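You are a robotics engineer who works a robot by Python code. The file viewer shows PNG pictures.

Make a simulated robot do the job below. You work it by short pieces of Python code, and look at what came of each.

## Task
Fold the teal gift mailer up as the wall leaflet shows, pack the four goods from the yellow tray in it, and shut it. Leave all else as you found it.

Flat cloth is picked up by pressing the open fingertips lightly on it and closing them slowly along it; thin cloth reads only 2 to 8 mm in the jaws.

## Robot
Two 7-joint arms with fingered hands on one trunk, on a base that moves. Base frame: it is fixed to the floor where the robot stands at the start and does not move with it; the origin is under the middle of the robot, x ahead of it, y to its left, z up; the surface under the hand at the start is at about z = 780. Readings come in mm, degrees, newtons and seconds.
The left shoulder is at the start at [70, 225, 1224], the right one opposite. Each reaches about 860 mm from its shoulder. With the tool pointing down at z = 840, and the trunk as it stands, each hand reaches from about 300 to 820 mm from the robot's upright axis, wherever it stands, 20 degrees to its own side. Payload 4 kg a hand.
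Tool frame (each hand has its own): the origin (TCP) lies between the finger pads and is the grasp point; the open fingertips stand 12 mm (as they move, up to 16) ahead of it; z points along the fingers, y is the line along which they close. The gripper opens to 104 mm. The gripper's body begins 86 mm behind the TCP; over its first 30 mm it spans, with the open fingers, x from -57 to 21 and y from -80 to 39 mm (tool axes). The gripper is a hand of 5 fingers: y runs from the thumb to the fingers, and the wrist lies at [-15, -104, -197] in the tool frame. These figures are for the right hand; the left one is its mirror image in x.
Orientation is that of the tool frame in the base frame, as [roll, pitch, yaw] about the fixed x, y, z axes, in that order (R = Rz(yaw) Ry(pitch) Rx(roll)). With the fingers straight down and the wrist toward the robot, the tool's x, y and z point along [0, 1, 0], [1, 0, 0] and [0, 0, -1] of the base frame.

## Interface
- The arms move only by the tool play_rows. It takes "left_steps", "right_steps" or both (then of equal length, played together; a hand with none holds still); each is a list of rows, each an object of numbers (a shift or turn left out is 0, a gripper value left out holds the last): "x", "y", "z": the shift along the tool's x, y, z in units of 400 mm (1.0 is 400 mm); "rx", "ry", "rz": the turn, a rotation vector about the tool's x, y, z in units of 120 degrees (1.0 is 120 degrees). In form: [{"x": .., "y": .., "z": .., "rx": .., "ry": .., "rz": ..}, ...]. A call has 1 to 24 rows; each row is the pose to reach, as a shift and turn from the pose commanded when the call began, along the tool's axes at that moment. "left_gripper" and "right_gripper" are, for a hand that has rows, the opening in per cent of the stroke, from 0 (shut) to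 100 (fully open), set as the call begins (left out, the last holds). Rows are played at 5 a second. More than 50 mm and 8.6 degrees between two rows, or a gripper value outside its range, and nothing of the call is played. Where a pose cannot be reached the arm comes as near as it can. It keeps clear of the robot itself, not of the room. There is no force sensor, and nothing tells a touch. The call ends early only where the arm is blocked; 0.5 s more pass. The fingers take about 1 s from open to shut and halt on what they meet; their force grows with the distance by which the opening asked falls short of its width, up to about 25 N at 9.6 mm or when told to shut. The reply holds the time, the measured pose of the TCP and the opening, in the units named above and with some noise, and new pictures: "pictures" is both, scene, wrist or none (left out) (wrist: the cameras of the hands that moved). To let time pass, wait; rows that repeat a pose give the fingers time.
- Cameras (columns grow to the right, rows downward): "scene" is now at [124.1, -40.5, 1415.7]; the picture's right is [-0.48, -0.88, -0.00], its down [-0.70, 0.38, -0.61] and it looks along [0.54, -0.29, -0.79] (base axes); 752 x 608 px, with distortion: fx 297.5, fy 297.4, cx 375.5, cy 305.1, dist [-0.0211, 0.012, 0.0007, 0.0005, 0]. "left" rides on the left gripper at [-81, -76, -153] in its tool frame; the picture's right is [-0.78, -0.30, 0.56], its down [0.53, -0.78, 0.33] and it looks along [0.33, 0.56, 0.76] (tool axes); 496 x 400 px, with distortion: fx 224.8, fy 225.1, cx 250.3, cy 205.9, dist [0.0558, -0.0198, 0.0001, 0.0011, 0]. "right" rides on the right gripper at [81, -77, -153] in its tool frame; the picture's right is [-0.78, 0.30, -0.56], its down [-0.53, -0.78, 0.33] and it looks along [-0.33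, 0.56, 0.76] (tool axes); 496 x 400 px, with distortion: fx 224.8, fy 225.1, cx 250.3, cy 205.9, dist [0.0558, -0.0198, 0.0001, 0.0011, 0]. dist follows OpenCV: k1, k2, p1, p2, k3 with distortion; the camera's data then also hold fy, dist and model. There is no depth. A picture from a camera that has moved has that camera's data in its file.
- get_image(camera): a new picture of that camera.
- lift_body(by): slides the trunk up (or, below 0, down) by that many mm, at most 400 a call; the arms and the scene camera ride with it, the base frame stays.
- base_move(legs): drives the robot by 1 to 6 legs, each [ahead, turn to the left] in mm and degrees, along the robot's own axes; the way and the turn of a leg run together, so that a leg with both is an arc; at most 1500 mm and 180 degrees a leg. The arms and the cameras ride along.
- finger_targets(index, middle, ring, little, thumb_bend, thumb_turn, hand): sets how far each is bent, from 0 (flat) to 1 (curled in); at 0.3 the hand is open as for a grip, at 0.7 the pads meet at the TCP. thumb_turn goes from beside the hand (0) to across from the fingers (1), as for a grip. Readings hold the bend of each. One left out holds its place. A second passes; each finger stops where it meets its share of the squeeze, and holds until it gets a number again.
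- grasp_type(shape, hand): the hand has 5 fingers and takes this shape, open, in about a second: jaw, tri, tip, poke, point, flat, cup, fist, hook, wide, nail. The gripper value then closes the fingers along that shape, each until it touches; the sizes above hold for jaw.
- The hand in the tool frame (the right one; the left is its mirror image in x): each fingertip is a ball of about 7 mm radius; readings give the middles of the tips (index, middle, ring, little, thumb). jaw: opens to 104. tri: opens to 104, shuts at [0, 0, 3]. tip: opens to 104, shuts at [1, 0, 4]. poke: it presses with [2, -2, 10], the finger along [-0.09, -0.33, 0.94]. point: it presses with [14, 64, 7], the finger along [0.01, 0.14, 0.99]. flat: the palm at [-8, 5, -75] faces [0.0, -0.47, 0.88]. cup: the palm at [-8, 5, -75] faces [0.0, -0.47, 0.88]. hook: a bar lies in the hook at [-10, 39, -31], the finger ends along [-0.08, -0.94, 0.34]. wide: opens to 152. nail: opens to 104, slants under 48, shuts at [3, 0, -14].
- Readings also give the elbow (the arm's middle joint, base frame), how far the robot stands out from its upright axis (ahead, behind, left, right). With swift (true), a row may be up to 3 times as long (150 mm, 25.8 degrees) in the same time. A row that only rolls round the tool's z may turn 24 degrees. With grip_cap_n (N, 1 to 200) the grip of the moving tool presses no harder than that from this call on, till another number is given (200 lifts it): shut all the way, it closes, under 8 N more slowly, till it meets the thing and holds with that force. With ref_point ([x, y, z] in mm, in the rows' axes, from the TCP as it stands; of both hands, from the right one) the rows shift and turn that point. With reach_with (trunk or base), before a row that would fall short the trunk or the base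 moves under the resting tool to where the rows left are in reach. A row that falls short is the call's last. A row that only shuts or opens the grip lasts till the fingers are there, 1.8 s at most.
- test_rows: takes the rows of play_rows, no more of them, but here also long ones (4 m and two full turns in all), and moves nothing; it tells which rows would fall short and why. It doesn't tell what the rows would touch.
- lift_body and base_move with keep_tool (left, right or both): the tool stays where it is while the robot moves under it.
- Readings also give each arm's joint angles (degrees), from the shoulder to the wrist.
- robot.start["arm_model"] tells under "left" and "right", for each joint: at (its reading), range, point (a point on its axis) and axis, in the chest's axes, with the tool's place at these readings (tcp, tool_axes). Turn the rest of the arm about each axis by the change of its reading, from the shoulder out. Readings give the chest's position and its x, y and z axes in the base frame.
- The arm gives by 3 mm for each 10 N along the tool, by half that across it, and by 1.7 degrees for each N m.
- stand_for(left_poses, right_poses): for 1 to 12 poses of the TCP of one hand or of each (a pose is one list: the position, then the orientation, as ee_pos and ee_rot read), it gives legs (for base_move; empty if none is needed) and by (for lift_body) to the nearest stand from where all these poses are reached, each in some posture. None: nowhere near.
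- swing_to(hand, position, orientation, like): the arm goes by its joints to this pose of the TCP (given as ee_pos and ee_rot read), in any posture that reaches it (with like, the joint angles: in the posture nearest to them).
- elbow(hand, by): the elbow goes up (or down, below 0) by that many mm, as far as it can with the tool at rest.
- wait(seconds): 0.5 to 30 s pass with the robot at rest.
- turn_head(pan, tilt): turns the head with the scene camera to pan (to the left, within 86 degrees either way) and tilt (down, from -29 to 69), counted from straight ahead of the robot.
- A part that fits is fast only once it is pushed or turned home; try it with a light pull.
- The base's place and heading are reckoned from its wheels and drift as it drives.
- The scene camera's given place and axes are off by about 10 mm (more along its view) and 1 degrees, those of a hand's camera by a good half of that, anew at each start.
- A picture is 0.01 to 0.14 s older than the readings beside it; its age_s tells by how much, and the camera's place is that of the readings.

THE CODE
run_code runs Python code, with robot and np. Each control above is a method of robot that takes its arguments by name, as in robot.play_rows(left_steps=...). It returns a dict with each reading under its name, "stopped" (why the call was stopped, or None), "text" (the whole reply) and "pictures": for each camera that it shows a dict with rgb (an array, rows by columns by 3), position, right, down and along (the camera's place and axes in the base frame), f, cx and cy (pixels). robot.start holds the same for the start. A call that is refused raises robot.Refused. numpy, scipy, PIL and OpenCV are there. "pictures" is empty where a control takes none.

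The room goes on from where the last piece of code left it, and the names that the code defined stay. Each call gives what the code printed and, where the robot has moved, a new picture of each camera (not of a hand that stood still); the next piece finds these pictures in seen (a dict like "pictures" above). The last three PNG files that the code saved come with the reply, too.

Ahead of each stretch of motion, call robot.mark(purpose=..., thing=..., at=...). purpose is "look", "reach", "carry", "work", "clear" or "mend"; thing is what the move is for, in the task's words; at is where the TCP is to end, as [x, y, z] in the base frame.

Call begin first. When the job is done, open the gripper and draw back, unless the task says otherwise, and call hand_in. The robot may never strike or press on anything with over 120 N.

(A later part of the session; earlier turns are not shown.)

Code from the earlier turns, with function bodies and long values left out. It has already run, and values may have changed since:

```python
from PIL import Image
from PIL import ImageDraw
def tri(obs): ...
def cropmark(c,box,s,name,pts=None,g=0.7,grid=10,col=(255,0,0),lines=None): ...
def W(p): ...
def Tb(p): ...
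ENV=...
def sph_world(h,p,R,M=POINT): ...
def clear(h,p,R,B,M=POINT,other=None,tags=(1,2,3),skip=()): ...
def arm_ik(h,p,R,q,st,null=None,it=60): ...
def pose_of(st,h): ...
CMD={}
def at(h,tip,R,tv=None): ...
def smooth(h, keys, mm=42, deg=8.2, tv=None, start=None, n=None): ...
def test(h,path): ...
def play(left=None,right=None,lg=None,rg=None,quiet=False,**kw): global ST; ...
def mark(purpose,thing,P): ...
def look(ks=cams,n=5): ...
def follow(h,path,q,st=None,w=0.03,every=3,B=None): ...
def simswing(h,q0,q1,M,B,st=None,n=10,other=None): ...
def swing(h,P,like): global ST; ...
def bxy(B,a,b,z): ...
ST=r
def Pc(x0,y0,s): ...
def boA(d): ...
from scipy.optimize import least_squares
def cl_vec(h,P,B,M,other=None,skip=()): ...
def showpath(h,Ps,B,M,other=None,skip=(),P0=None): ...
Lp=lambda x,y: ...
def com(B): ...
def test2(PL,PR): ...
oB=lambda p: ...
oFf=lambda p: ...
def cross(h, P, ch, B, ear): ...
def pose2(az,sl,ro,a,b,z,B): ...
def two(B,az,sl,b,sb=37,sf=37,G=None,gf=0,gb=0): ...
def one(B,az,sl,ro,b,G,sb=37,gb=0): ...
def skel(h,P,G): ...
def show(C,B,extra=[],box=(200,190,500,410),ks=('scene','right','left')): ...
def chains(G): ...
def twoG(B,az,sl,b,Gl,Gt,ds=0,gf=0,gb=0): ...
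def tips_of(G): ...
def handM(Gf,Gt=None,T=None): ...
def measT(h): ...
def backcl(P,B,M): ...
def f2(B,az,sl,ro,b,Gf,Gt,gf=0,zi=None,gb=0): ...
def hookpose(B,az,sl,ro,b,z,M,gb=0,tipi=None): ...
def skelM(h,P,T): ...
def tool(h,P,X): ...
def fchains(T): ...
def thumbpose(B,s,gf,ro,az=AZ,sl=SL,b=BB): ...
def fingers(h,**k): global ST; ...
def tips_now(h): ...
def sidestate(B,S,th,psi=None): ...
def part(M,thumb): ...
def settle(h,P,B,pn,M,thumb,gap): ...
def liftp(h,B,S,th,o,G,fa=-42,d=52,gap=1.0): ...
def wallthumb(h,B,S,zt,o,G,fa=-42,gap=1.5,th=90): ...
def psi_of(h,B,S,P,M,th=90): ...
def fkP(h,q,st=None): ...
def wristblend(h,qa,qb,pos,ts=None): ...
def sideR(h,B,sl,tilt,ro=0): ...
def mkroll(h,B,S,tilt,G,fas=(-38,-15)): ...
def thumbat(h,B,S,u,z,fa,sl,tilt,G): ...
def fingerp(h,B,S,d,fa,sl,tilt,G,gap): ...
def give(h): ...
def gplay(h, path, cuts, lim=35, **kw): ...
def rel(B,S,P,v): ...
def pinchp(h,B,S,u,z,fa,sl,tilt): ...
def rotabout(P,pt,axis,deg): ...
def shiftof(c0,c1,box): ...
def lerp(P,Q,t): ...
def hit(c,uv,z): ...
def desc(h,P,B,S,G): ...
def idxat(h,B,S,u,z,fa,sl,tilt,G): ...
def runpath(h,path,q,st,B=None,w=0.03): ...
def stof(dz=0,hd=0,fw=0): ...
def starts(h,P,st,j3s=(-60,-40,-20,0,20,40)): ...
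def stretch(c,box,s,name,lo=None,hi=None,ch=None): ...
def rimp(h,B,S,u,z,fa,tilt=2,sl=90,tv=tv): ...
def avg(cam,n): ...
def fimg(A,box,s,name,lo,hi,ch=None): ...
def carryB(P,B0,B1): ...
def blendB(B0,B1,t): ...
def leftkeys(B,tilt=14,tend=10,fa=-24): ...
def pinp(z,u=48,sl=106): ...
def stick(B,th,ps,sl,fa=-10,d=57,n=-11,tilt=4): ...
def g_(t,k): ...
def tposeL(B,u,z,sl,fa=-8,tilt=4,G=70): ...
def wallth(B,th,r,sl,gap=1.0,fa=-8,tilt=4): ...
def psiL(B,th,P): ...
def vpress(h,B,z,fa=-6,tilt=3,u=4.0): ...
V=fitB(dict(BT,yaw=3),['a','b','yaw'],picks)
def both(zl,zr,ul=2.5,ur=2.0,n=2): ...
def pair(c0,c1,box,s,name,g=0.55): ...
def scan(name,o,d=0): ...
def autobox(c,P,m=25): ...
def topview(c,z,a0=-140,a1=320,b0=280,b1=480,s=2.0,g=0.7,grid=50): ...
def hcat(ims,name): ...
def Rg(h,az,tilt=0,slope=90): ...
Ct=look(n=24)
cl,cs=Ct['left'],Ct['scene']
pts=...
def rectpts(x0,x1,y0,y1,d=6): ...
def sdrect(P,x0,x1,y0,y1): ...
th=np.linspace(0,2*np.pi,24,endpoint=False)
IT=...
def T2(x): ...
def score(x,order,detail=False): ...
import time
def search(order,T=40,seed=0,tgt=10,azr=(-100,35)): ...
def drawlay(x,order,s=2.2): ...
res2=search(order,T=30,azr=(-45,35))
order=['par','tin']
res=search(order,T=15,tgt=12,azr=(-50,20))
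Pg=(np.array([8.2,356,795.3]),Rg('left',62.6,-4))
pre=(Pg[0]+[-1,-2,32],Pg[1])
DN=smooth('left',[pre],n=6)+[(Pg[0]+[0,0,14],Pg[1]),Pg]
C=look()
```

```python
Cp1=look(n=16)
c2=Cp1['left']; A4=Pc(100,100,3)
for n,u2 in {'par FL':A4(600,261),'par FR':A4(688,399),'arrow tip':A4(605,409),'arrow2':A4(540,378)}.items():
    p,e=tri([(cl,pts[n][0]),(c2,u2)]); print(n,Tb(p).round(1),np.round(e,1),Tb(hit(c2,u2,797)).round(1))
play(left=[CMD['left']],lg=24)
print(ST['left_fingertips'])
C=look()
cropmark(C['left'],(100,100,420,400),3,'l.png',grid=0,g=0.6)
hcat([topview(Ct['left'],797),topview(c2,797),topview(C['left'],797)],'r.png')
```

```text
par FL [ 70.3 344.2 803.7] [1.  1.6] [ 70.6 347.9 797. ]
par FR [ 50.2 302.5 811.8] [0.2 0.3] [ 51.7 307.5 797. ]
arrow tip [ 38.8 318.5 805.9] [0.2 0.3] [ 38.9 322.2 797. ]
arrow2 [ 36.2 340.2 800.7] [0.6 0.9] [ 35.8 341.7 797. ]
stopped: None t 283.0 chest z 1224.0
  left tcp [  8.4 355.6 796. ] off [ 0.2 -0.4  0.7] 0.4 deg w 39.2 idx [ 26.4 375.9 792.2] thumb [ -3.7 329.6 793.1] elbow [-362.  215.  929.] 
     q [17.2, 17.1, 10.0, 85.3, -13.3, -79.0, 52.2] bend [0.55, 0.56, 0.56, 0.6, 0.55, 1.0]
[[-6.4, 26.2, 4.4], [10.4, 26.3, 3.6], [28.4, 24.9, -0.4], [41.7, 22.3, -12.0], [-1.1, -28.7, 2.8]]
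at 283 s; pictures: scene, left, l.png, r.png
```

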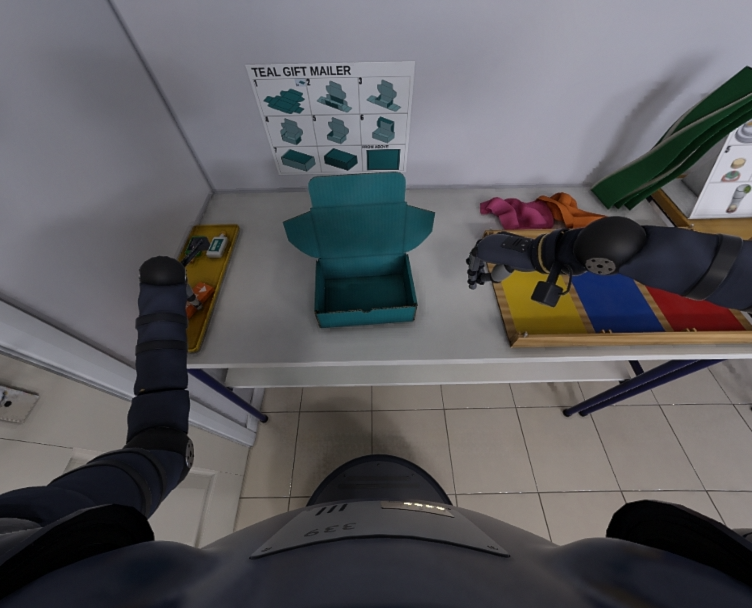

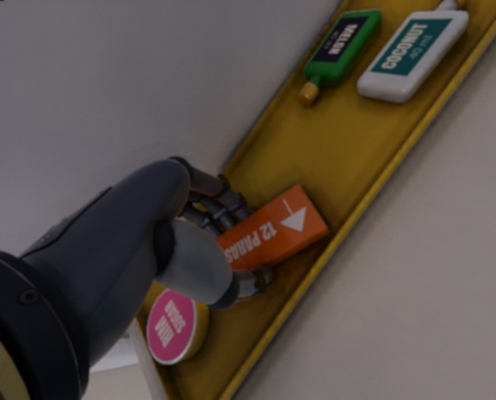

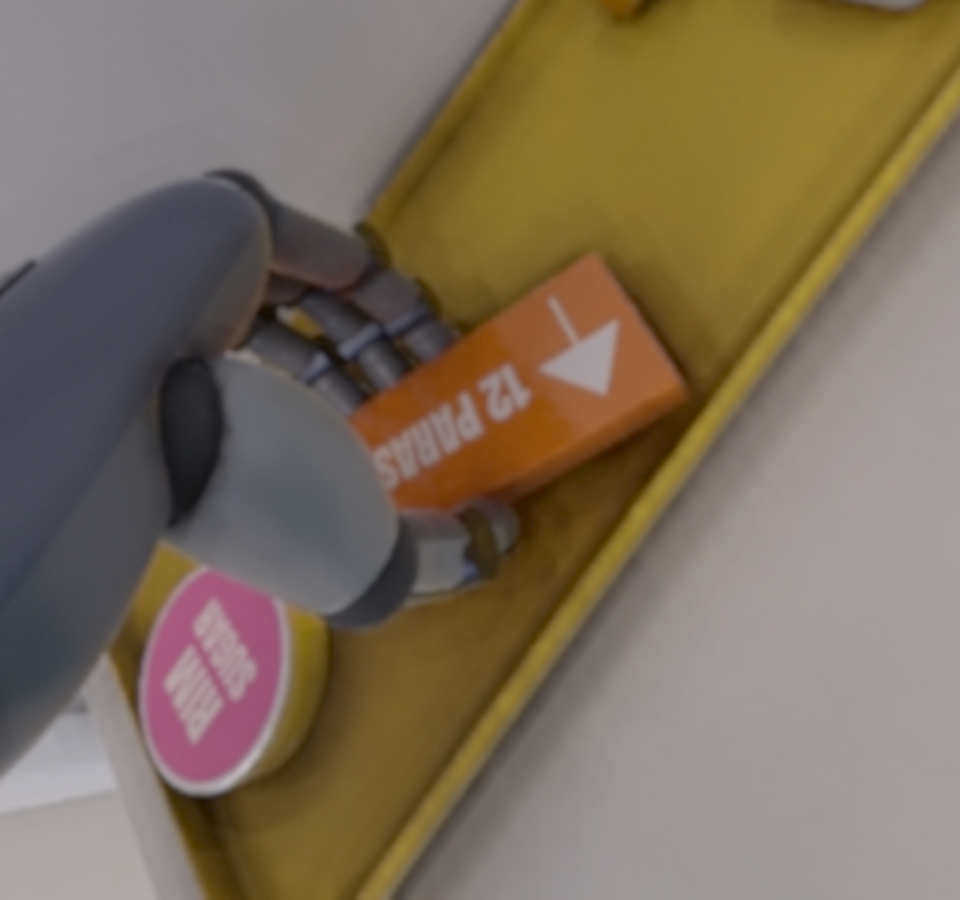

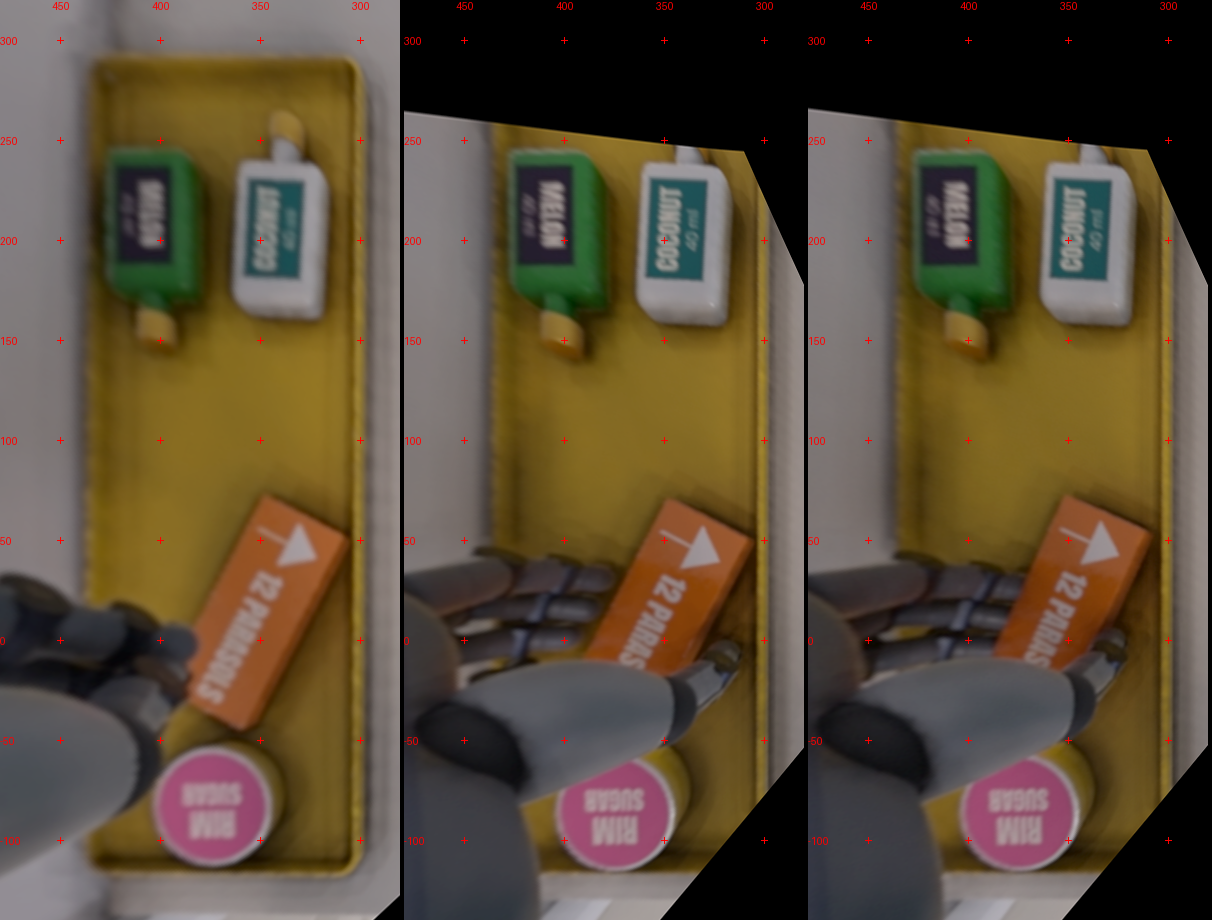

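```python
def itemM(k,z0=-1.5,z1=14.5):
    o=IT[k]['o']; S=np.r_[np.c_[o,np.full(len(o),z0)],np.c_[o,np.full(len(o),z1)]]
    S=np.c_[S,np.full(len(S),0.5),np.full(len(S),1)]; S[:,0]*=-1; return S   # stored in right-hand convention
def put(fa,fb,az,z,tilt): return (bxy(V,fa,fb,0)*[1,1,0]+[0,0,z],Rg('left',V['yaw']+az,tilt))
Mi=np.r_[handM(56),itemM('par')]
Pp=put(-5,-29,0,794.7,-4); P0=CMD['left']
k1=(P0[0]+[0,-2,25],P0[1]); top=(Pp[0]+[-2,4,88],Pp[1])
mid=(np.array([-15,150,915.]),lerp(P0,Pp,0.55)[1])
CA=[(P0[0]+[0,0,8],P0[1])]+smooth('left',[k1,(np.array([0,300,875.]),lerp(P0,Pp,0.15)[1]),mid,(Pp[0]+[-8,50,112],lerp(P0,Pp,0.93)[1]),top],start=(P0[0]+[0,0,8],P0[1]),mm=46)
DNp=[(Pp[0]+[0,0,z],Pp[1]) for z in (52,22,6,0)]
showpath('left',CA+DNp,V,Mi,other=sph_world('right',*CMD['right'],handM(14)))
q,_=follow('left',CA+DNp,np.array(ST['left_joint angles']),B=V,every=2)
print(test('left',CA+DNp))
```

```text
0 [  8. 356. 803.] d 8 0.0 [(2.4, 'trayR', 1), (2.9, 'tray', 1)]
   1 [  8. 348. 834.] d 32 1.8 [(30.6, 'wall', 1), (31.5, 'trayR', 1)]
   2 [  2. 316. 866.] d 46 4.8 [(58.7, 'trayR', 1), (62.1, 'wall', 1)]
   3 [ -3. 275. 886.] d 46 6.4 [(77.9, 'trayR', 1), (85.9, 'tray', 1)]
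   4 [ -9. 233. 902.] d 46 6.7 [(95.3, 'trayR', 1), (103.1, 'tray', 1)]
   5 [-13. 188. 912.] d 46 6.5 [(78.3, 'dustL', 1), (105.8, 'outL', 1)]
   6 [-15. 143. 915.] d 46 6.4 [(54.0, 'dustL', 1), (69.3, 'outL', 1)]
   7 [-13.  97. 915.] d 46 4.7 [(47.8, 'inL', 1), (47.8, 'rimL', 1)]
   8 [ -8.  51. 913.] d 46 4.6 [(42.8, 'inL', 1), (42.8, 'rimL', 1)]
   9 [ -2.   6. 912.] d 46 4.6 [(37.8, 'inL', 1), (37.8, 'rimL', 1)]
   10 [  4. -40. 909.] d 46 4.7 [(34.6, 'inL', 1), (34.6, 'rimL', 1)]
   11 [ 10. -84. 900.] d 45 4.4 [(32.8, 'lid', 1), (52.9, 'front', 1)]
   12 [  13. -111.  883.] d 32 2.4 [(22.7, 'inR', 1), (22.7, 'rimR', 1)]
   13 [  15. -115.  847.] d 36 0.0 [(14.0, 'inR', 1), (15.3, 'rimR', 1)]
   14 [  15. -115.  817.] d 30 0.0 [(14.9, 'inR', 1), (18.4, 'base', 1)]
   15 [  15. -115.  801.] d 16 0.0 [(2.4, 'base', 1), (4.0, 'table', 1)]
   16 [  15. -115.  795.] d 6 0.0 [(-2.0, 'table', 1), (-1.2, 'base', 1)]
   0 [ 18.  17.  10.  86. -13. -80.  52.] err 0.0 elbow [-362.  215.  931.] (57, 'torso')
   2 [ 18.  17.   8.  98. -10. -90.  45.] err 0.0 elbow [-360.  213.  931.] (56, 'torso')
   4 [ 17.  14.   2. 110.  -8. -97.  39.] err 0.0 elbow [-363.  196.  925.] (48, 'torso')
   6 [  18.   11.   -7.  116.   -7. -100.   36.] err 0.0 elbow [-359.  172.  921.] (40, 'torso')
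   8 [  20.    5.  -17.  113.   -9. -100.   36.] err 0.0 elbow [-344.  139.  923.] (30, 'torso')
   10 [ 25.   1. -27. 106.  -9. -96.  38.] err 0.0 elbow [-322.  107.  933.] (23, 'torso')
   12 [ 28.  -2. -35.  96.  -7. -90.  41.] err 0.0 elbow [-307.   88.  942.] (20, 'torso')
   14 [ 26.   0. -39.  88.  -7. -79.  46.] err 0.0 elbow [-319.  102.  934.] (22, 'torso')
   16 [ 26.   2. -41.  85.  -6. -76.  49.] err 0.0 elbow [-318.  110.  934.] (25, 'torso')
every row is in reach
at 283 s; pictures: scene
```

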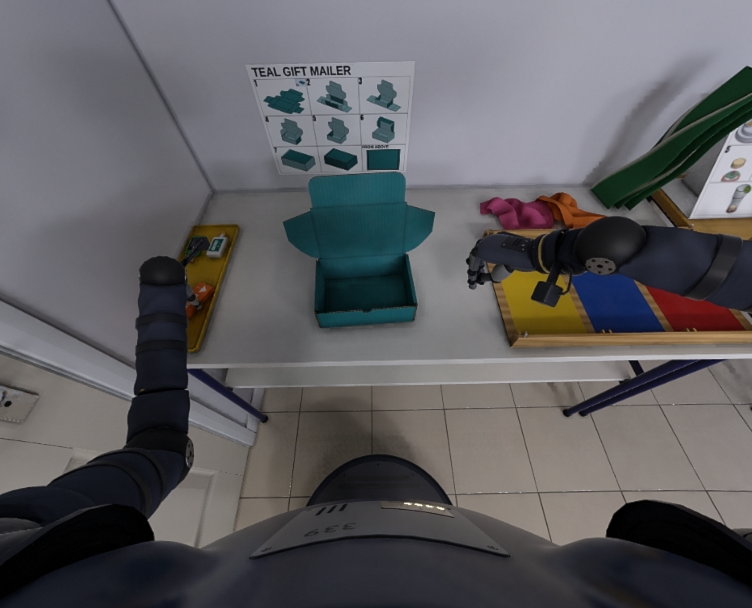

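```python
mark('carry','parasol box (goods)',Pp)
play(left=CA,lg=21)
C=look()
def held(k,P,z):
    o=IT[k]['o']; o=o[np.argsort(np.arctan2(o[:,1]-o[:,1].mean(),o[:,0]-o[:,0].mean()))]; Rl=Rg('left',np.degrees(np.arctan2(P[1][1,1],P[1][0,1])))
    return np.c_[np.r_[o,o[:1]],np.full(len(o)+1,z)]@Rl.T+P[0]
show(C,V,extra=[held('par',pose_of(ST,'left'),-1)],box=(230,150,530,400))
```

```text
stopped: None t 286.1 chest z 1224.6
  left tcp [  13.8 -110.3  882.4] off [ 0.4  0.2 -0.3] 0.4 deg w 36.8 idx [  39.  -114.2  878.1] thumb [ -15.  -113.1  878.4] elbow [-266.  145.  970.] 
     q [37.7, 8.3, -49.2, 96.1, 5.6, -90.5, 56.4] bend [0.56, 0.56, 0.56, 0.61, 0.55, 1.0]
at 286 s; pictures: scene, left, s.png, r.png, l.png
```

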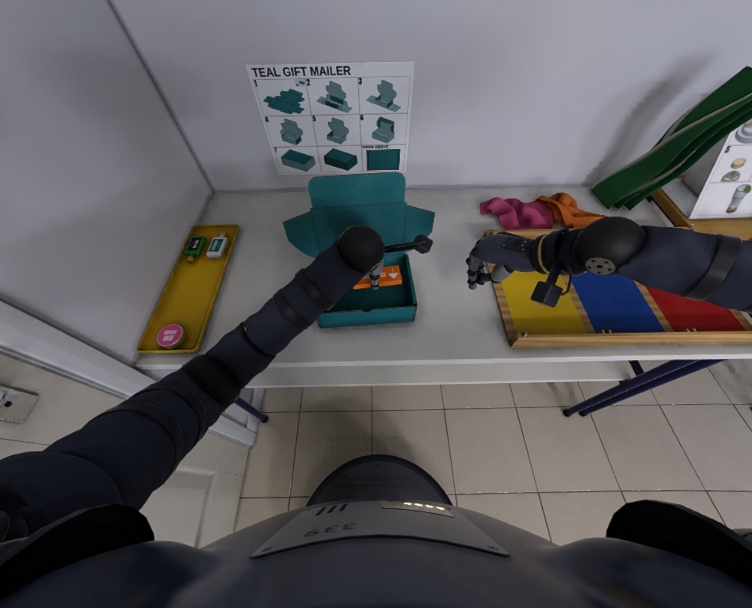

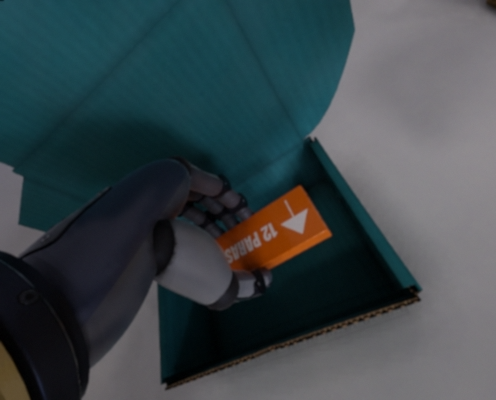

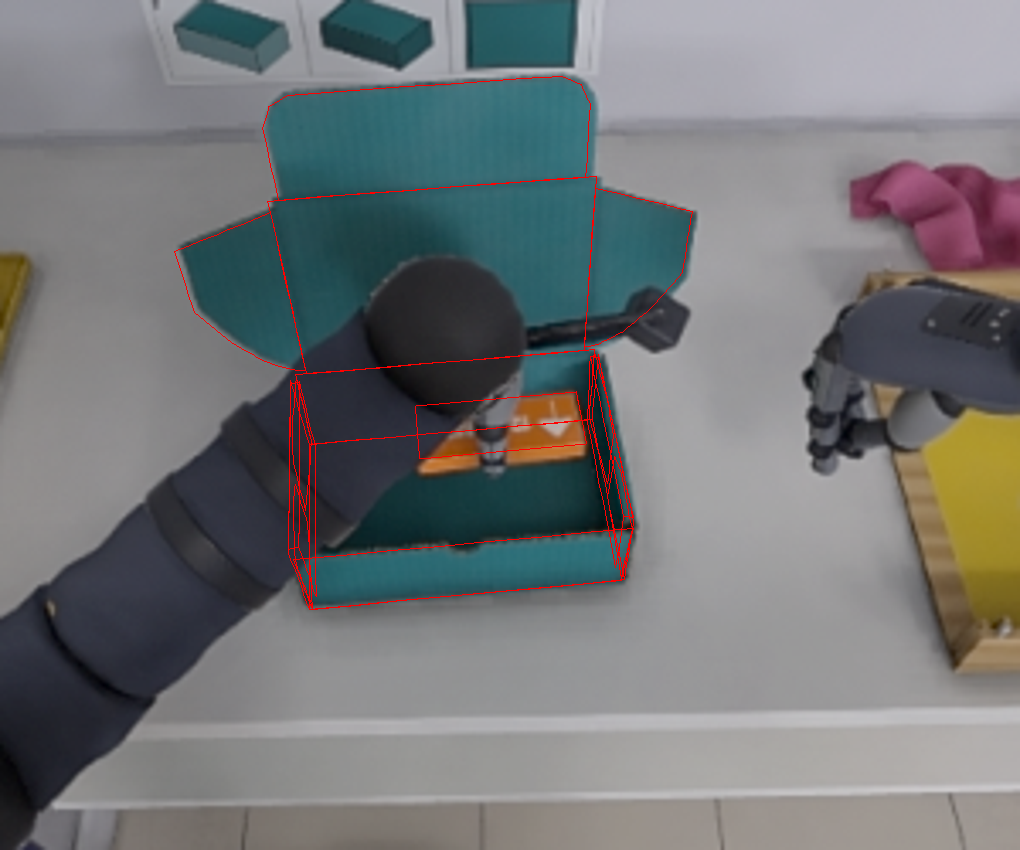

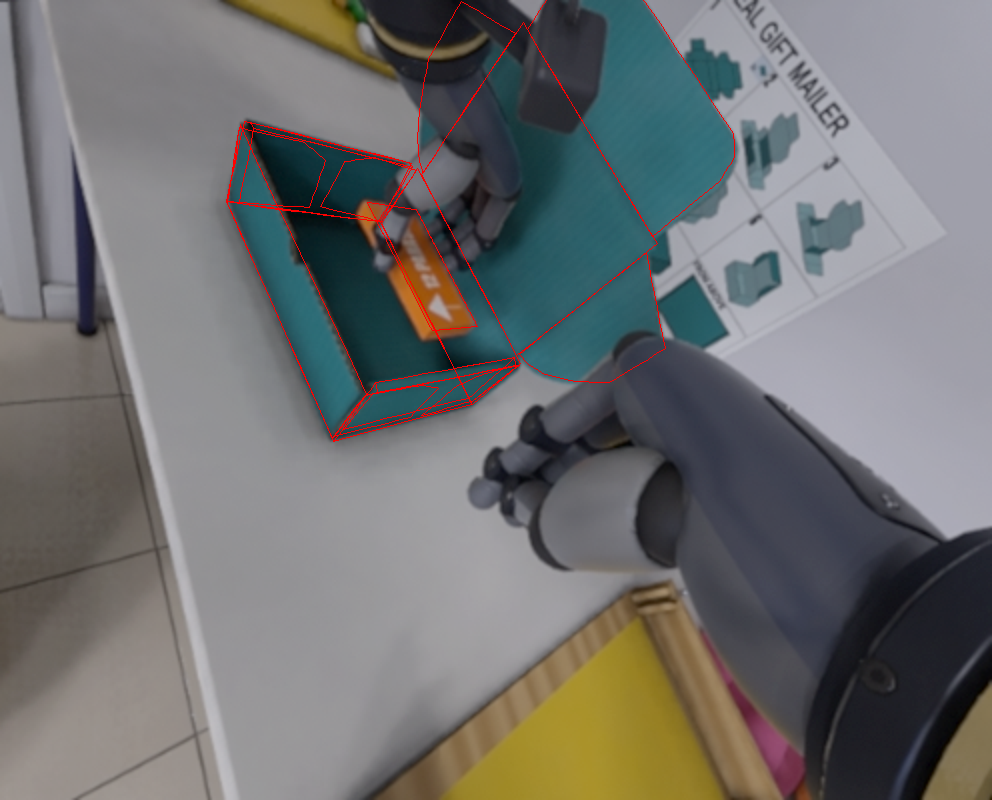

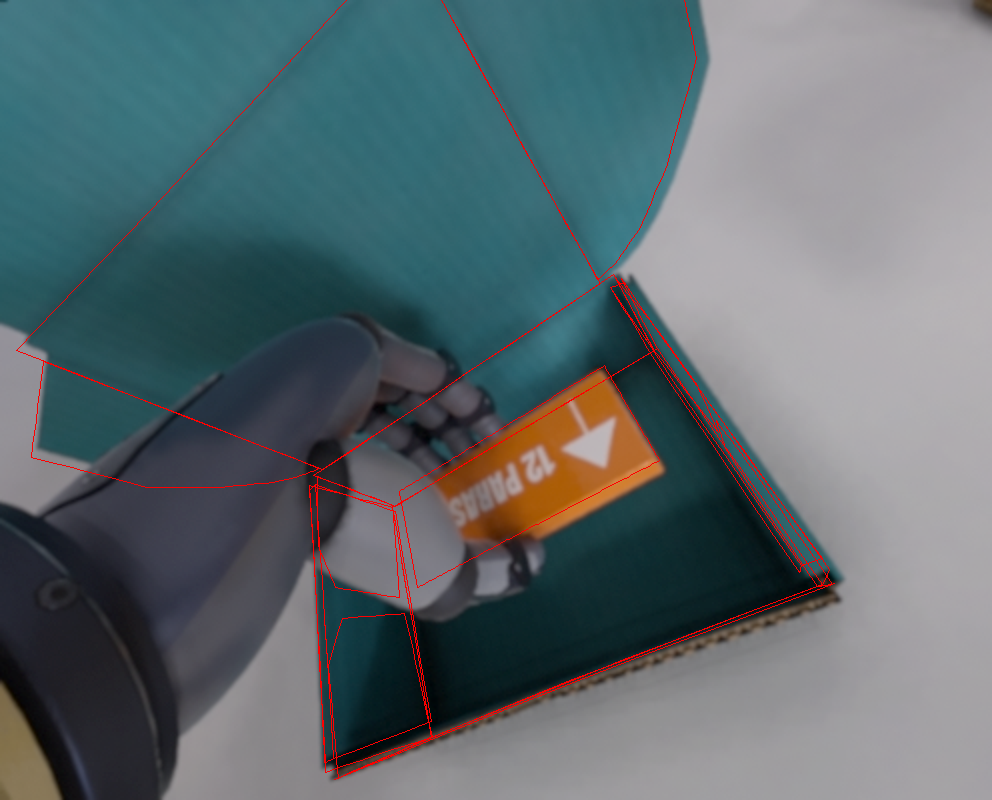

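```python
play(left=DNp); print(give('left'))
mark('clear','parasol box (goods)',(Pp[0]+[0,0,90],Pp[1]))
play(left=[CMD['left']],lg=35)
print(ST['left_fingertips'])
C=look()
show(C,V,extra=[held('par',Pp,1.5)],box=(230,150,530,400),ks=('left','right'))
# next: to the tin
Pt=at('left',[-81.5,372,796.5],Rg('left',58,0),np.array([-6.,0,0]))
print(Pt[0]); 
for az,tl in ((58,0),(50,0),(45,5),(65,0),(75,0),(85,0)):
    P=at('left',[-81.5,372,797.5],Rg('left',az,tl),np.array([-6.,0,0])); print(az,tl,clear('left',*P,V,M=handM(86),tags=(0,1,2,3)))
```

```text
stopped: None t 287.2 chest z 1224.6
  left tcp [  15.8 -114.7  794.7] off [ 0.3 -0.2 -0. ] 0.3 deg w 36.8 idx [  40.9 -118.7  790.5] thumb [ -13.1 -117.3  790.6] elbow [-287.  141.  950.] 
     q [32.3, 7.7, -51.6, 85.8, 0.9, -76.8, 58.4] bend [0.56, 0.56, 0.56, 0.61, 0.55, 1.0]
2.645803295203173
stopped: None t 288.7 chest z 1224.6
  left tcp [  15.3 -115.2  795. ] off [-0.1 -0.7  0.3] 0.3 deg w 54.3 idx [  49.8 -119.2  791.3] thumb [ -19.  -118.5  791.8] elbow [-289.  139.  950.] 
     q [32.2, 7.7, -51.7, 85.9, 0.8, -76.9, 58.5] bend [0.49, 0.48, 0.5, 0.49, 0.5, 1.0]
[[-6.4, 34.0, 4.3], [11.3, 35.8, 3.2], [26.9, 34.6, -0.5], [41.1, 36.1, -12.3], [-0.3, -34.5, 3.1]]
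[-76.41 368.82 796.5 ]
58 0 [(4.1, 'tray', 0), (5.0, 'wall', 1), (7.8, 'table', 0)]
50 0 [(3.4, 'trayN', 0), (4.1, 'tray', 0), (4.5, 'wall', 1)]
45 5 [(0.1, 'trayN', 0), (3.1, 'tray', 0), (6.6, 'wall', 1)]
65 0 [(4.1, 'tray', 0), (4.3, 'wall', 1), (7.8, 'table', 0)]
75 0 [(4.1, 'tray', 0), (4.8, 'wall', 1), (7.8, 'table', 0)]
85 0 [(4.1, 'tray', 0), (4.7, 'wall', 1), (7.8, 'table', 0)]
at 289 s; pictures: scene, left, r.png, l.png
```

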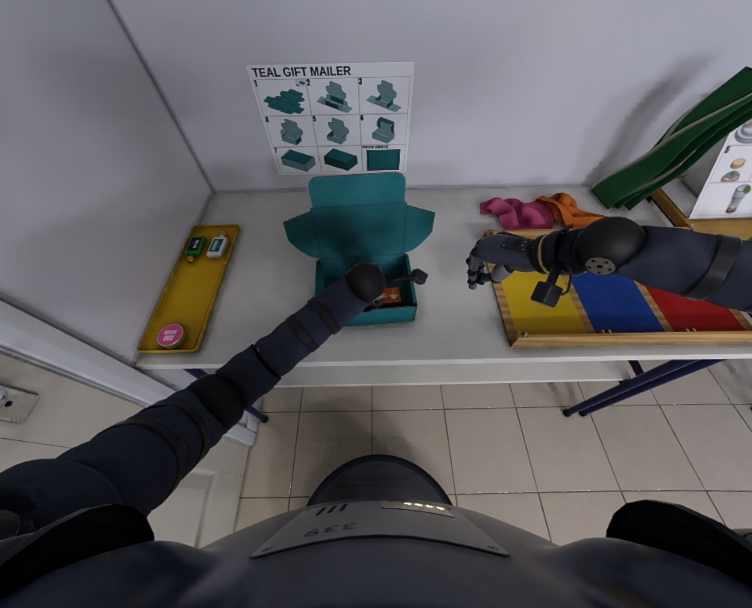

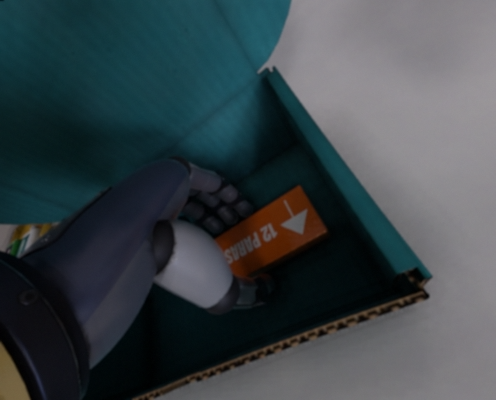

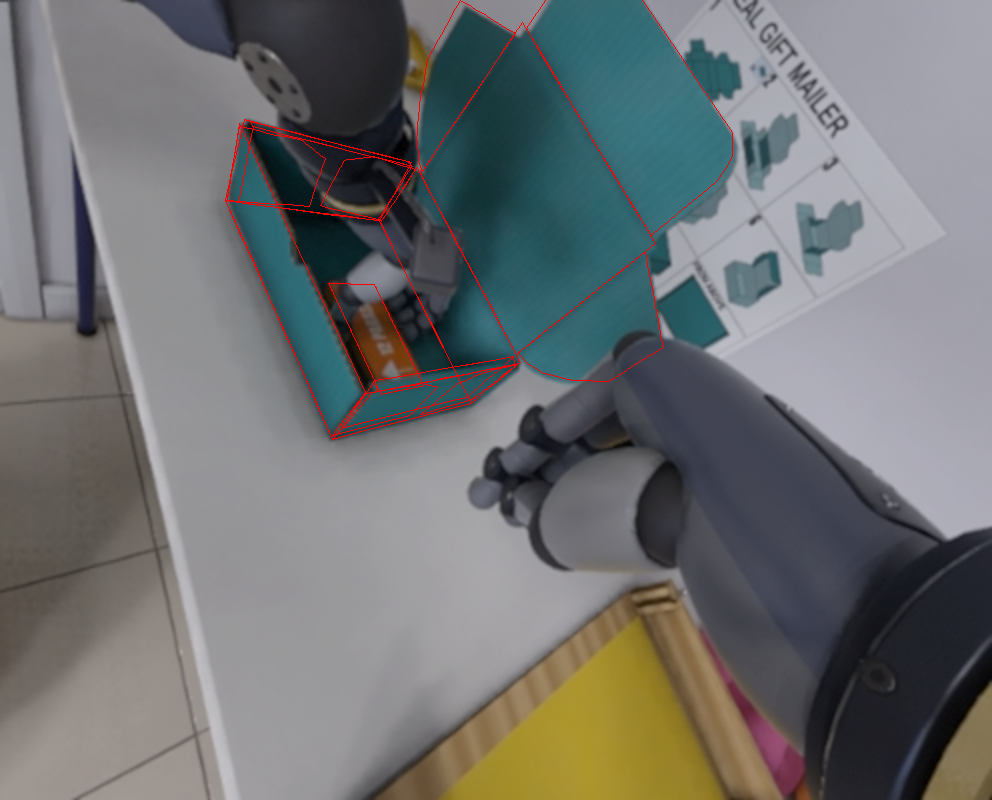

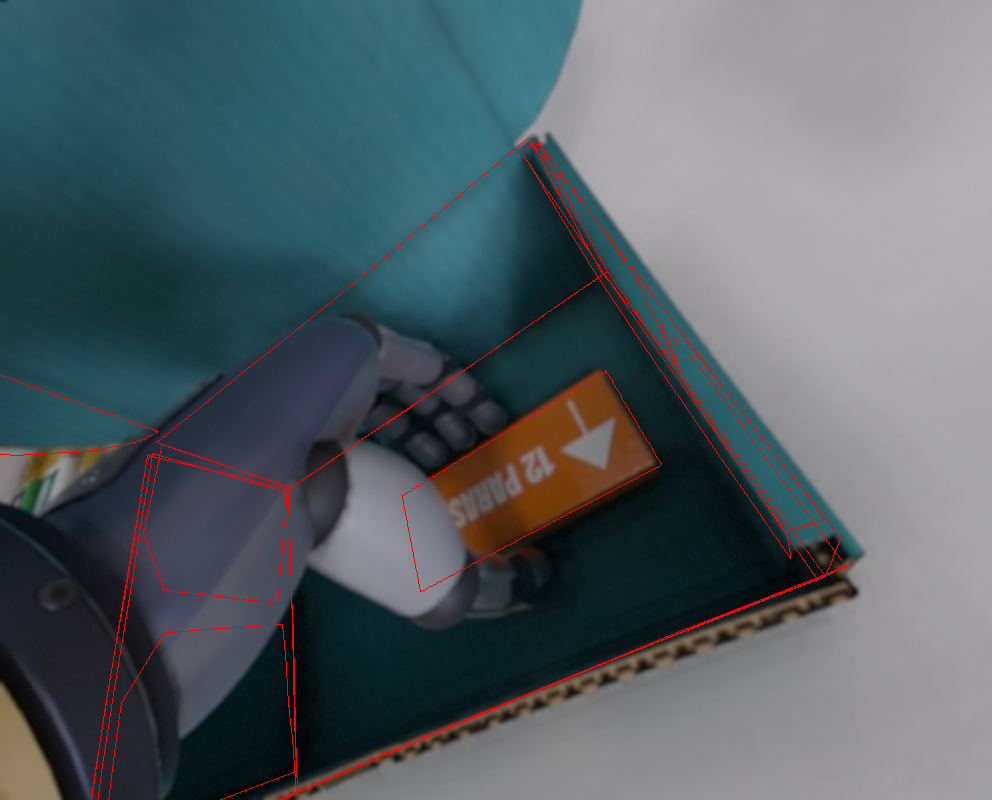

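```python
Pt=at('left',[-81.5,372,797.0],Rg('left',57,0,87),np.array([-6.,1,0]))
print(clear('left',*Pt,V,M=handM(84),tags=(0,1,2,3)))
P0=CMD['left']; hov=(Pt[0]+[-1,-6,42],Pt[1])
keys=[(P0[0]+[0,0,45],P0[1]),(P0[0]+[-4,14,88],lerp(P0,Pt,0.03)[1]),(P0[0]+[-22,110,112],lerp(P0,Pt,0.25)[1]),(np.array([-55,230,895.]),lerp(P0,Pt,0.75)[1]),(hov[0]+[0,-30,25],lerp(P0,Pt,0.97)[1]),hov]
GO=smooth('left',keys,mm=47)
showpath('left',GO,V,handM(84))
q,_=follow('left',GO+[Pt],np.array(ST['left_joint angles']),B=V,every=2)
print(test('left',GO+[Pt]))
```

```text
[(2.2, 'tray', 0), (5.9, 'table', 0), (7.4, 'trayN', 0)]
   0 [  15. -115.  828.] d 33 0.0 [(17.2, 'lid', 1), (17.5, 'back', 1)]
   1 [  13. -107.  873.] d 46 1.1 [(22.6, 'lid', 1), (25.2, 'front', 0)]
   2 [  5. -69. 897.] d 45 5.2 [(30.7, 'lid', 1), (39.2, 'front', 0)]
   3 [ -3. -24. 906.] d 47 4.7 [(37.4, 'lid', 1), (40.3, 'dustL', 1)]
   4 [-12.  22. 907.] d 47 5.2 [(39.1, 'inL', 0), (39.1, 'rimL', 0)]
   5 [-21.  68. 905.] d 47 5.1 [(45.6, 'outL', 0), (45.6, 'rimL', 0)]
   6 [-30. 114. 904.] d 47 5.1 [(74.6, 'outL', 0), (74.6, 'rimL', 0)]
   7 [-40. 160. 901.] d 47 5.1 [(110.9, 'table', 0), (112.2, 'outL', 0)]
   8 [-50. 206. 897.] d 47 5.1 [(107.1, 'table', 0), (111.1, 'trayR', 0)]
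   9 [-60. 251. 892.] d 47 5.1 [(93.0, 'trayR', 0), (100.9, 'tray', 0)]
   10 [-73. 295. 880.] d 47 4.8 [(79.2, 'wall', 1), (81.4, 'trayR', 0)]
   11 [-78. 337. 861.] d 47 4.7 [(37.7, 'wall', 1), (58.1, 'trayR', 0)]
   12 [-78. 362. 839.] d 33 1.3 [(13.6, 'wall', 1), (38.3, 'trayN', 0)]
   0 [ 34.   8. -51.  89.   3. -81.  58.] err 0.0 elbow [-281.  143.  960.] (47, 'torso')
   2 [ 37.  13. -48. 102.   6. -96.  60.] err 0.0 elbow [-270.  170.  974.] (59, 'torso')
   4 [  33.   23.  -43.  111.    7. -101.   64.] err 0.0 elbow [-294.  230.  975.] (76, 'torso')
   6 [  28.   34.  -36.  117.    9. -102.   69.] err 0.0 elbow [-330.  288.  984.] (42, 'handle')
   8 [  21.   45.  -29.  119.   13. -100.   75.] err 0.0 elbow [-373.  341. 1007.] (-11, 'handle')
   10 [ 12.  55. -22. 117.  17. -94.  82.] err 0.0 elbow [-417.  382. 1039.] (-52, 'handle')
   12 [  5.  59. -20. 108.  17. -84.  86.] err 0.0 elbow [-439.  394. 1052.] (-49, 'handle')
   13 [  5.  56. -22. 102.  13. -78.  87.] err 0.0 elbow [-440.  385. 1037.] (-47, 'handle')
every row is in reach
at 289 s; pictures: scene
```

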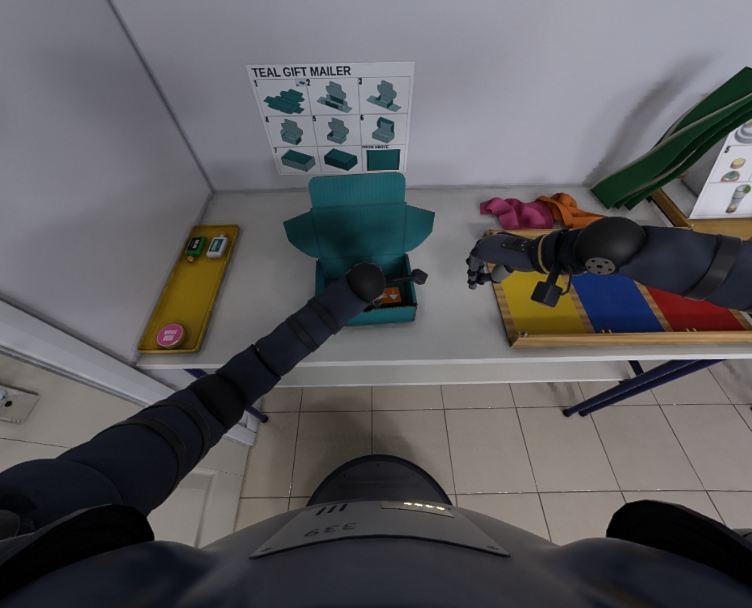

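```python
def ikq(h,P,seed,j3,st=None):
    st=ST if st is None else st
    q,e=arm_ik(h,*P,np.array(seed,float),st,it=80)
    for _ in range(6): q,e=arm_ik(h,*P,q,st,null=lambda x:np.eye(7)[2]*np.clip(j3-x[2],-8,8)*np.pi/180,it=25)
    assert e<1,e
    return q
OUT=smooth('left',[(P0[0]+[0,0,45],P0[1]),(P0[0]+[-4,10,85],lerp(P0,Pt,0.03)[1]),(P0[0]+[-12,45,110],lerp(P0,Pt,0.1)[1])],mm=47)
q1,_=follow('left',OUT,np.array(ST['left_joint angles']),B=V,every=0)
hov=(Pt[0]+[0,-18,68],Pt[1])
for j3 in (10,20):
    qh=ikq('left',hov,[5,20,15,110,0,-90,45],j3); print(qh.round())
    simswing('left',q1,qh,handM(84),V)
    follow('left',smooth('left',[Pt],start=hov),qh,B=V,every=1)
```

```text
[  4.  25.  10. 111.  -6. -93.  49.]
  0.0 [  3. -70. 905.] (32.7, 'lid', 1) (157, 'handle')
  0.1 [ 10. -38. 901.] (24.5, 'lid', 1) (150, 'handle')
  0.2 [ 14.  -3. 895.] (18.6, 'dustL', 1) (143, 'handle')
  0.3 [ 16.  35. 889.] (15.7, 'dustL', 1) (136, 'handle')
  0.4 [ 14.  76. 883.] (20.6, 'dustL', 1) (129, 'handle')
  0.5 [  9. 120. 876.] (54.3, 'dustL', 1) (123, 'handle')
  0.6 [ -1. 165. 870.] (86.9, 'table', 1) (116, 'handle')
  0.7 [-14. 211. 866.] (82.1, 'trayR', 1) (109, 'handle')
  0.8 [-31. 257. 863.] (69.7, 'trayR', 1) (102, 'handle')
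  0.9 [-52. 304. 862.] (69.5, 'wall', 1) (91, 'handle')
  1.0 [-77. 350. 865.] (25.6, 'wall', 1) (75, 'handle')
   0 [  2.  25.  10. 108.  -6. -89.  50.] err 0.0 elbow [-444.  256.  927.] (64, 'torso')
   1 [  1.  24.  10. 105.  -7. -84.  51.] err 0.0 elbow [-450.  253.  925.] (62, 'torso')
   2 [  0.  24.  10. 102.  -7. -80.  51.] err 0.0 elbow [-455.  250.  924.] (60, 'torso')
[  8.  11.  20. 111. -16. -90.  34.]
  0.0 [  3. -70. 905.] (32.7, 'lid', 1) (157, 'handle')
  0.1 [ 16. -45. 912.] (20.5, 'lid', 1) (157, 'handle')
  0.2 [ 26. -15. 916.] (10.1, 'lid', 1) (153, 'tuck')
  0.3 [ 33.  21. 918.] (2.7, 'dustL', 1) (148, 'tuck')
  0.4 [ 36.  61. 916.] (2.1, 'dustL', 1) (150, 'tuck')
  0.5 [ 34. 105. 911.] (28.3, 'dustL', 1) (160, 'handle')
  0.6 [ 26. 152. 903.] (79.5, 'dustL', 1) (160, 'handle')
  0.7 [ 11. 202. 894.] (113.6, 'trayR', 1) (160, 'handle')
  0.8 [-11. 252. 884.] (93.1, 'trayR', 1) (148, 'handle')
  0.9 [-40. 301. 874.] (72.1, 'wall', 1) (128, 'handle')
  1.0 [-77. 350. 865.] (25.6, 'wall', 1) (103, 'handle')
   0 [  6.  11.  21. 108. -16. -86.  35.] err 0.0 elbow [-422.  182.  906.] (34, 'torso')
   1 [  5.  11.  21. 105. -15. -82.  36.] err 0.0 elbow [-429.  183.  905.] (33, 'torso')
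   2 [  4.  11.  21. 102. -15. -77.  37.] err 0.0 elbow [-435.  184.  904.] (33, 'torso')
at 289 s; pictures: none, as the robot has not moved
```

```python
OUT=smooth('left',[(P0[0]+[0,0,45],P0[1]),(P0[0]+[-4,14,88],lerp(P0,Pt,0.03)[1]),(P0[0]+[-24,100,112],lerp(P0,Pt,0.22)[1]),(np.array([-32,70,908.]),lerp(P0,Pt,0.42)[1])],mm=47)
showpath('left',OUT,V,handM(84))
mark('reach','rim sugar tin (goods)',Pt)
play(left=OUT,lg=46)
q1=np.array(ST['left_joint angles'])
qh=ikq('left',hov,[5,20,15,110,0,-90,45],13); print(qh.round())
simswing('left',q1,qh,handM(84),V)
```

```text
0 [  15. -115.  824.] d 30 0.0 [(16.9, 'lid', 1), (17.0, 'back', 1)]
   1 [  14. -109.  866.] d 42 0.9 [(21.4, 'lid', 1), (22.8, 'front', 0)]
   2 [  7. -81. 894.] d 41 3.8 [(29.4, 'lid', 1), (36.6, 'front', 0)]
   3 [ -2. -41. 904.] d 42 4.2 [(37.2, 'lid', 1), (43.1, 'front', 0)]
   4 [-12.   1. 907.] d 42 4.6 [(38.3, 'inL', 0), (38.3, 'rimL', 0)]
   5 [-24.  41. 908.] d 42 5.1 [(40.3, 'inL', 0), (40.3, 'rimL', 0)]
   6 [-32.  70. 908.] d 30 3.5 [(48.8, 'outL', 0), (49.0, 'rimL', 0)]
stopped: None t 290.6 chest z 1223.4
  left tcp [-32.7  70.6 908.6] off [-0.7  0.6  0.6] 0.3 deg w 69.7 idx [  7.3  83.  905.2] thumb [-70.7  51.5 904.8] elbow [-320.  250.  962.] 
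     q [27.2, 26.4, -35.8, 117.9, 4.8, -104.6, 63.8] bend [0.43, 0.43, 0.43, 0.43, 0.43, 0.99]
[  5.  21.  13. 112.  -9. -93.  45.]
  0.0 [-32.  70. 909.] (67.8, 'dustL', 1) (84, 'handle')
  0.1 [-25.  90. 910.] (63.4, 'dustL', 1) (87, 'handle')
  0.2 [-20. 112. 909.] (69.0, 'dustL', 1) (89, 'handle')
  0.3 [-16. 137. 907.] (84.4, 'dustL', 1) (92, 'handle')
  0.4 [-16. 163. 904.] (107.2, 'dustL', 1) (95, 'handle')
  0.5 [-18. 192. 899.] (119.4, 'table', 1) (98, 'handle')
  0.6 [-23. 222. 894.] (108.1, 'trayR', 1) (100, 'handle')
  0.7 [-31. 253. 887.] (96.4, 'trayR', 1) (103, 'handle')
  0.8 [-43. 285. 880.] (88.5, 'wall', 1) (102, 'handle')
  0.9 [-58. 317. 873.] (56.9, 'wall', 1) (96, 'handle')
  1.0 [-77. 350. 865.] (25.6, 'wall', 1) (84, 'handle')
at 291 s; pictures: scene, left
```

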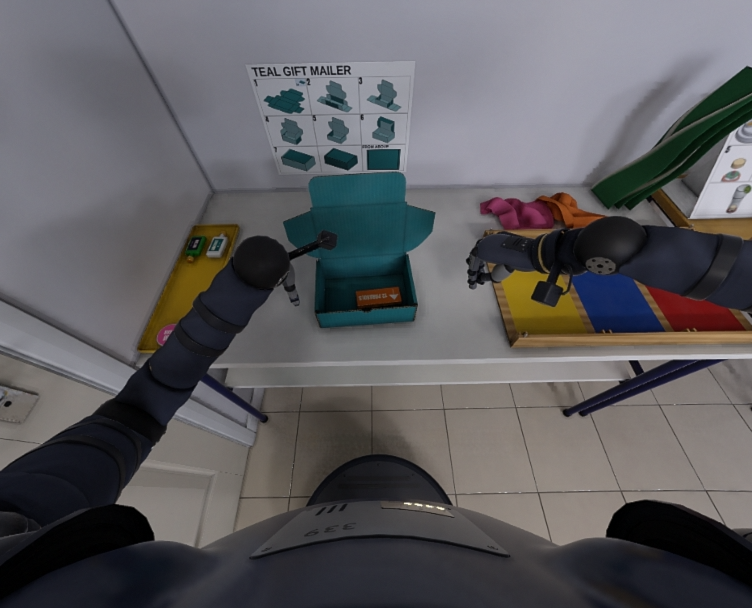

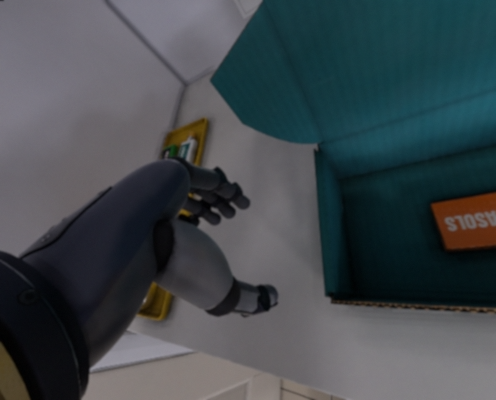

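```python
Cq=look(n=10)
swing('left',hov,qh)
Ch=look(n=12)
cropmark(Ch['left'],(0,0,496,400),2.4,'l.png',grid=0,g=0.6,lines=[W(np.c_[-81.5+29*np.cos(th),372+29*np.sin(th),np.full(24,801)]),W(np.array([[-150,445,778.3],[480,445,778.3]]))])
cropmark(Cq['left'],(80,0,280,200),5,'r.png',grid=0,g=0.6)
hcat([topview(Ct['left'],801),topview(Cp1['left'],801),topview(Ch['left'],801)],'s.png')
```

```text
stopped: None t 292.7 chest z 1223.0
  left tcp [-76.8 349.8 864.1] off [ 0.2 -0.1 -0.8] 0.3 deg w 69.6 idx [-48.8 381.  862. ] thumb [-99.9 314.2 858.7] elbow [-426.  232.  916.] 
     q [5.0, 19.9, 14.0, 111.7, -9.5, -92.4, 43.3] bend [0.43, 0.43, 0.43, 0.43, 0.43, 0.99]
at 293 s; pictures: scene, left, l.png, r.png, s.png
```

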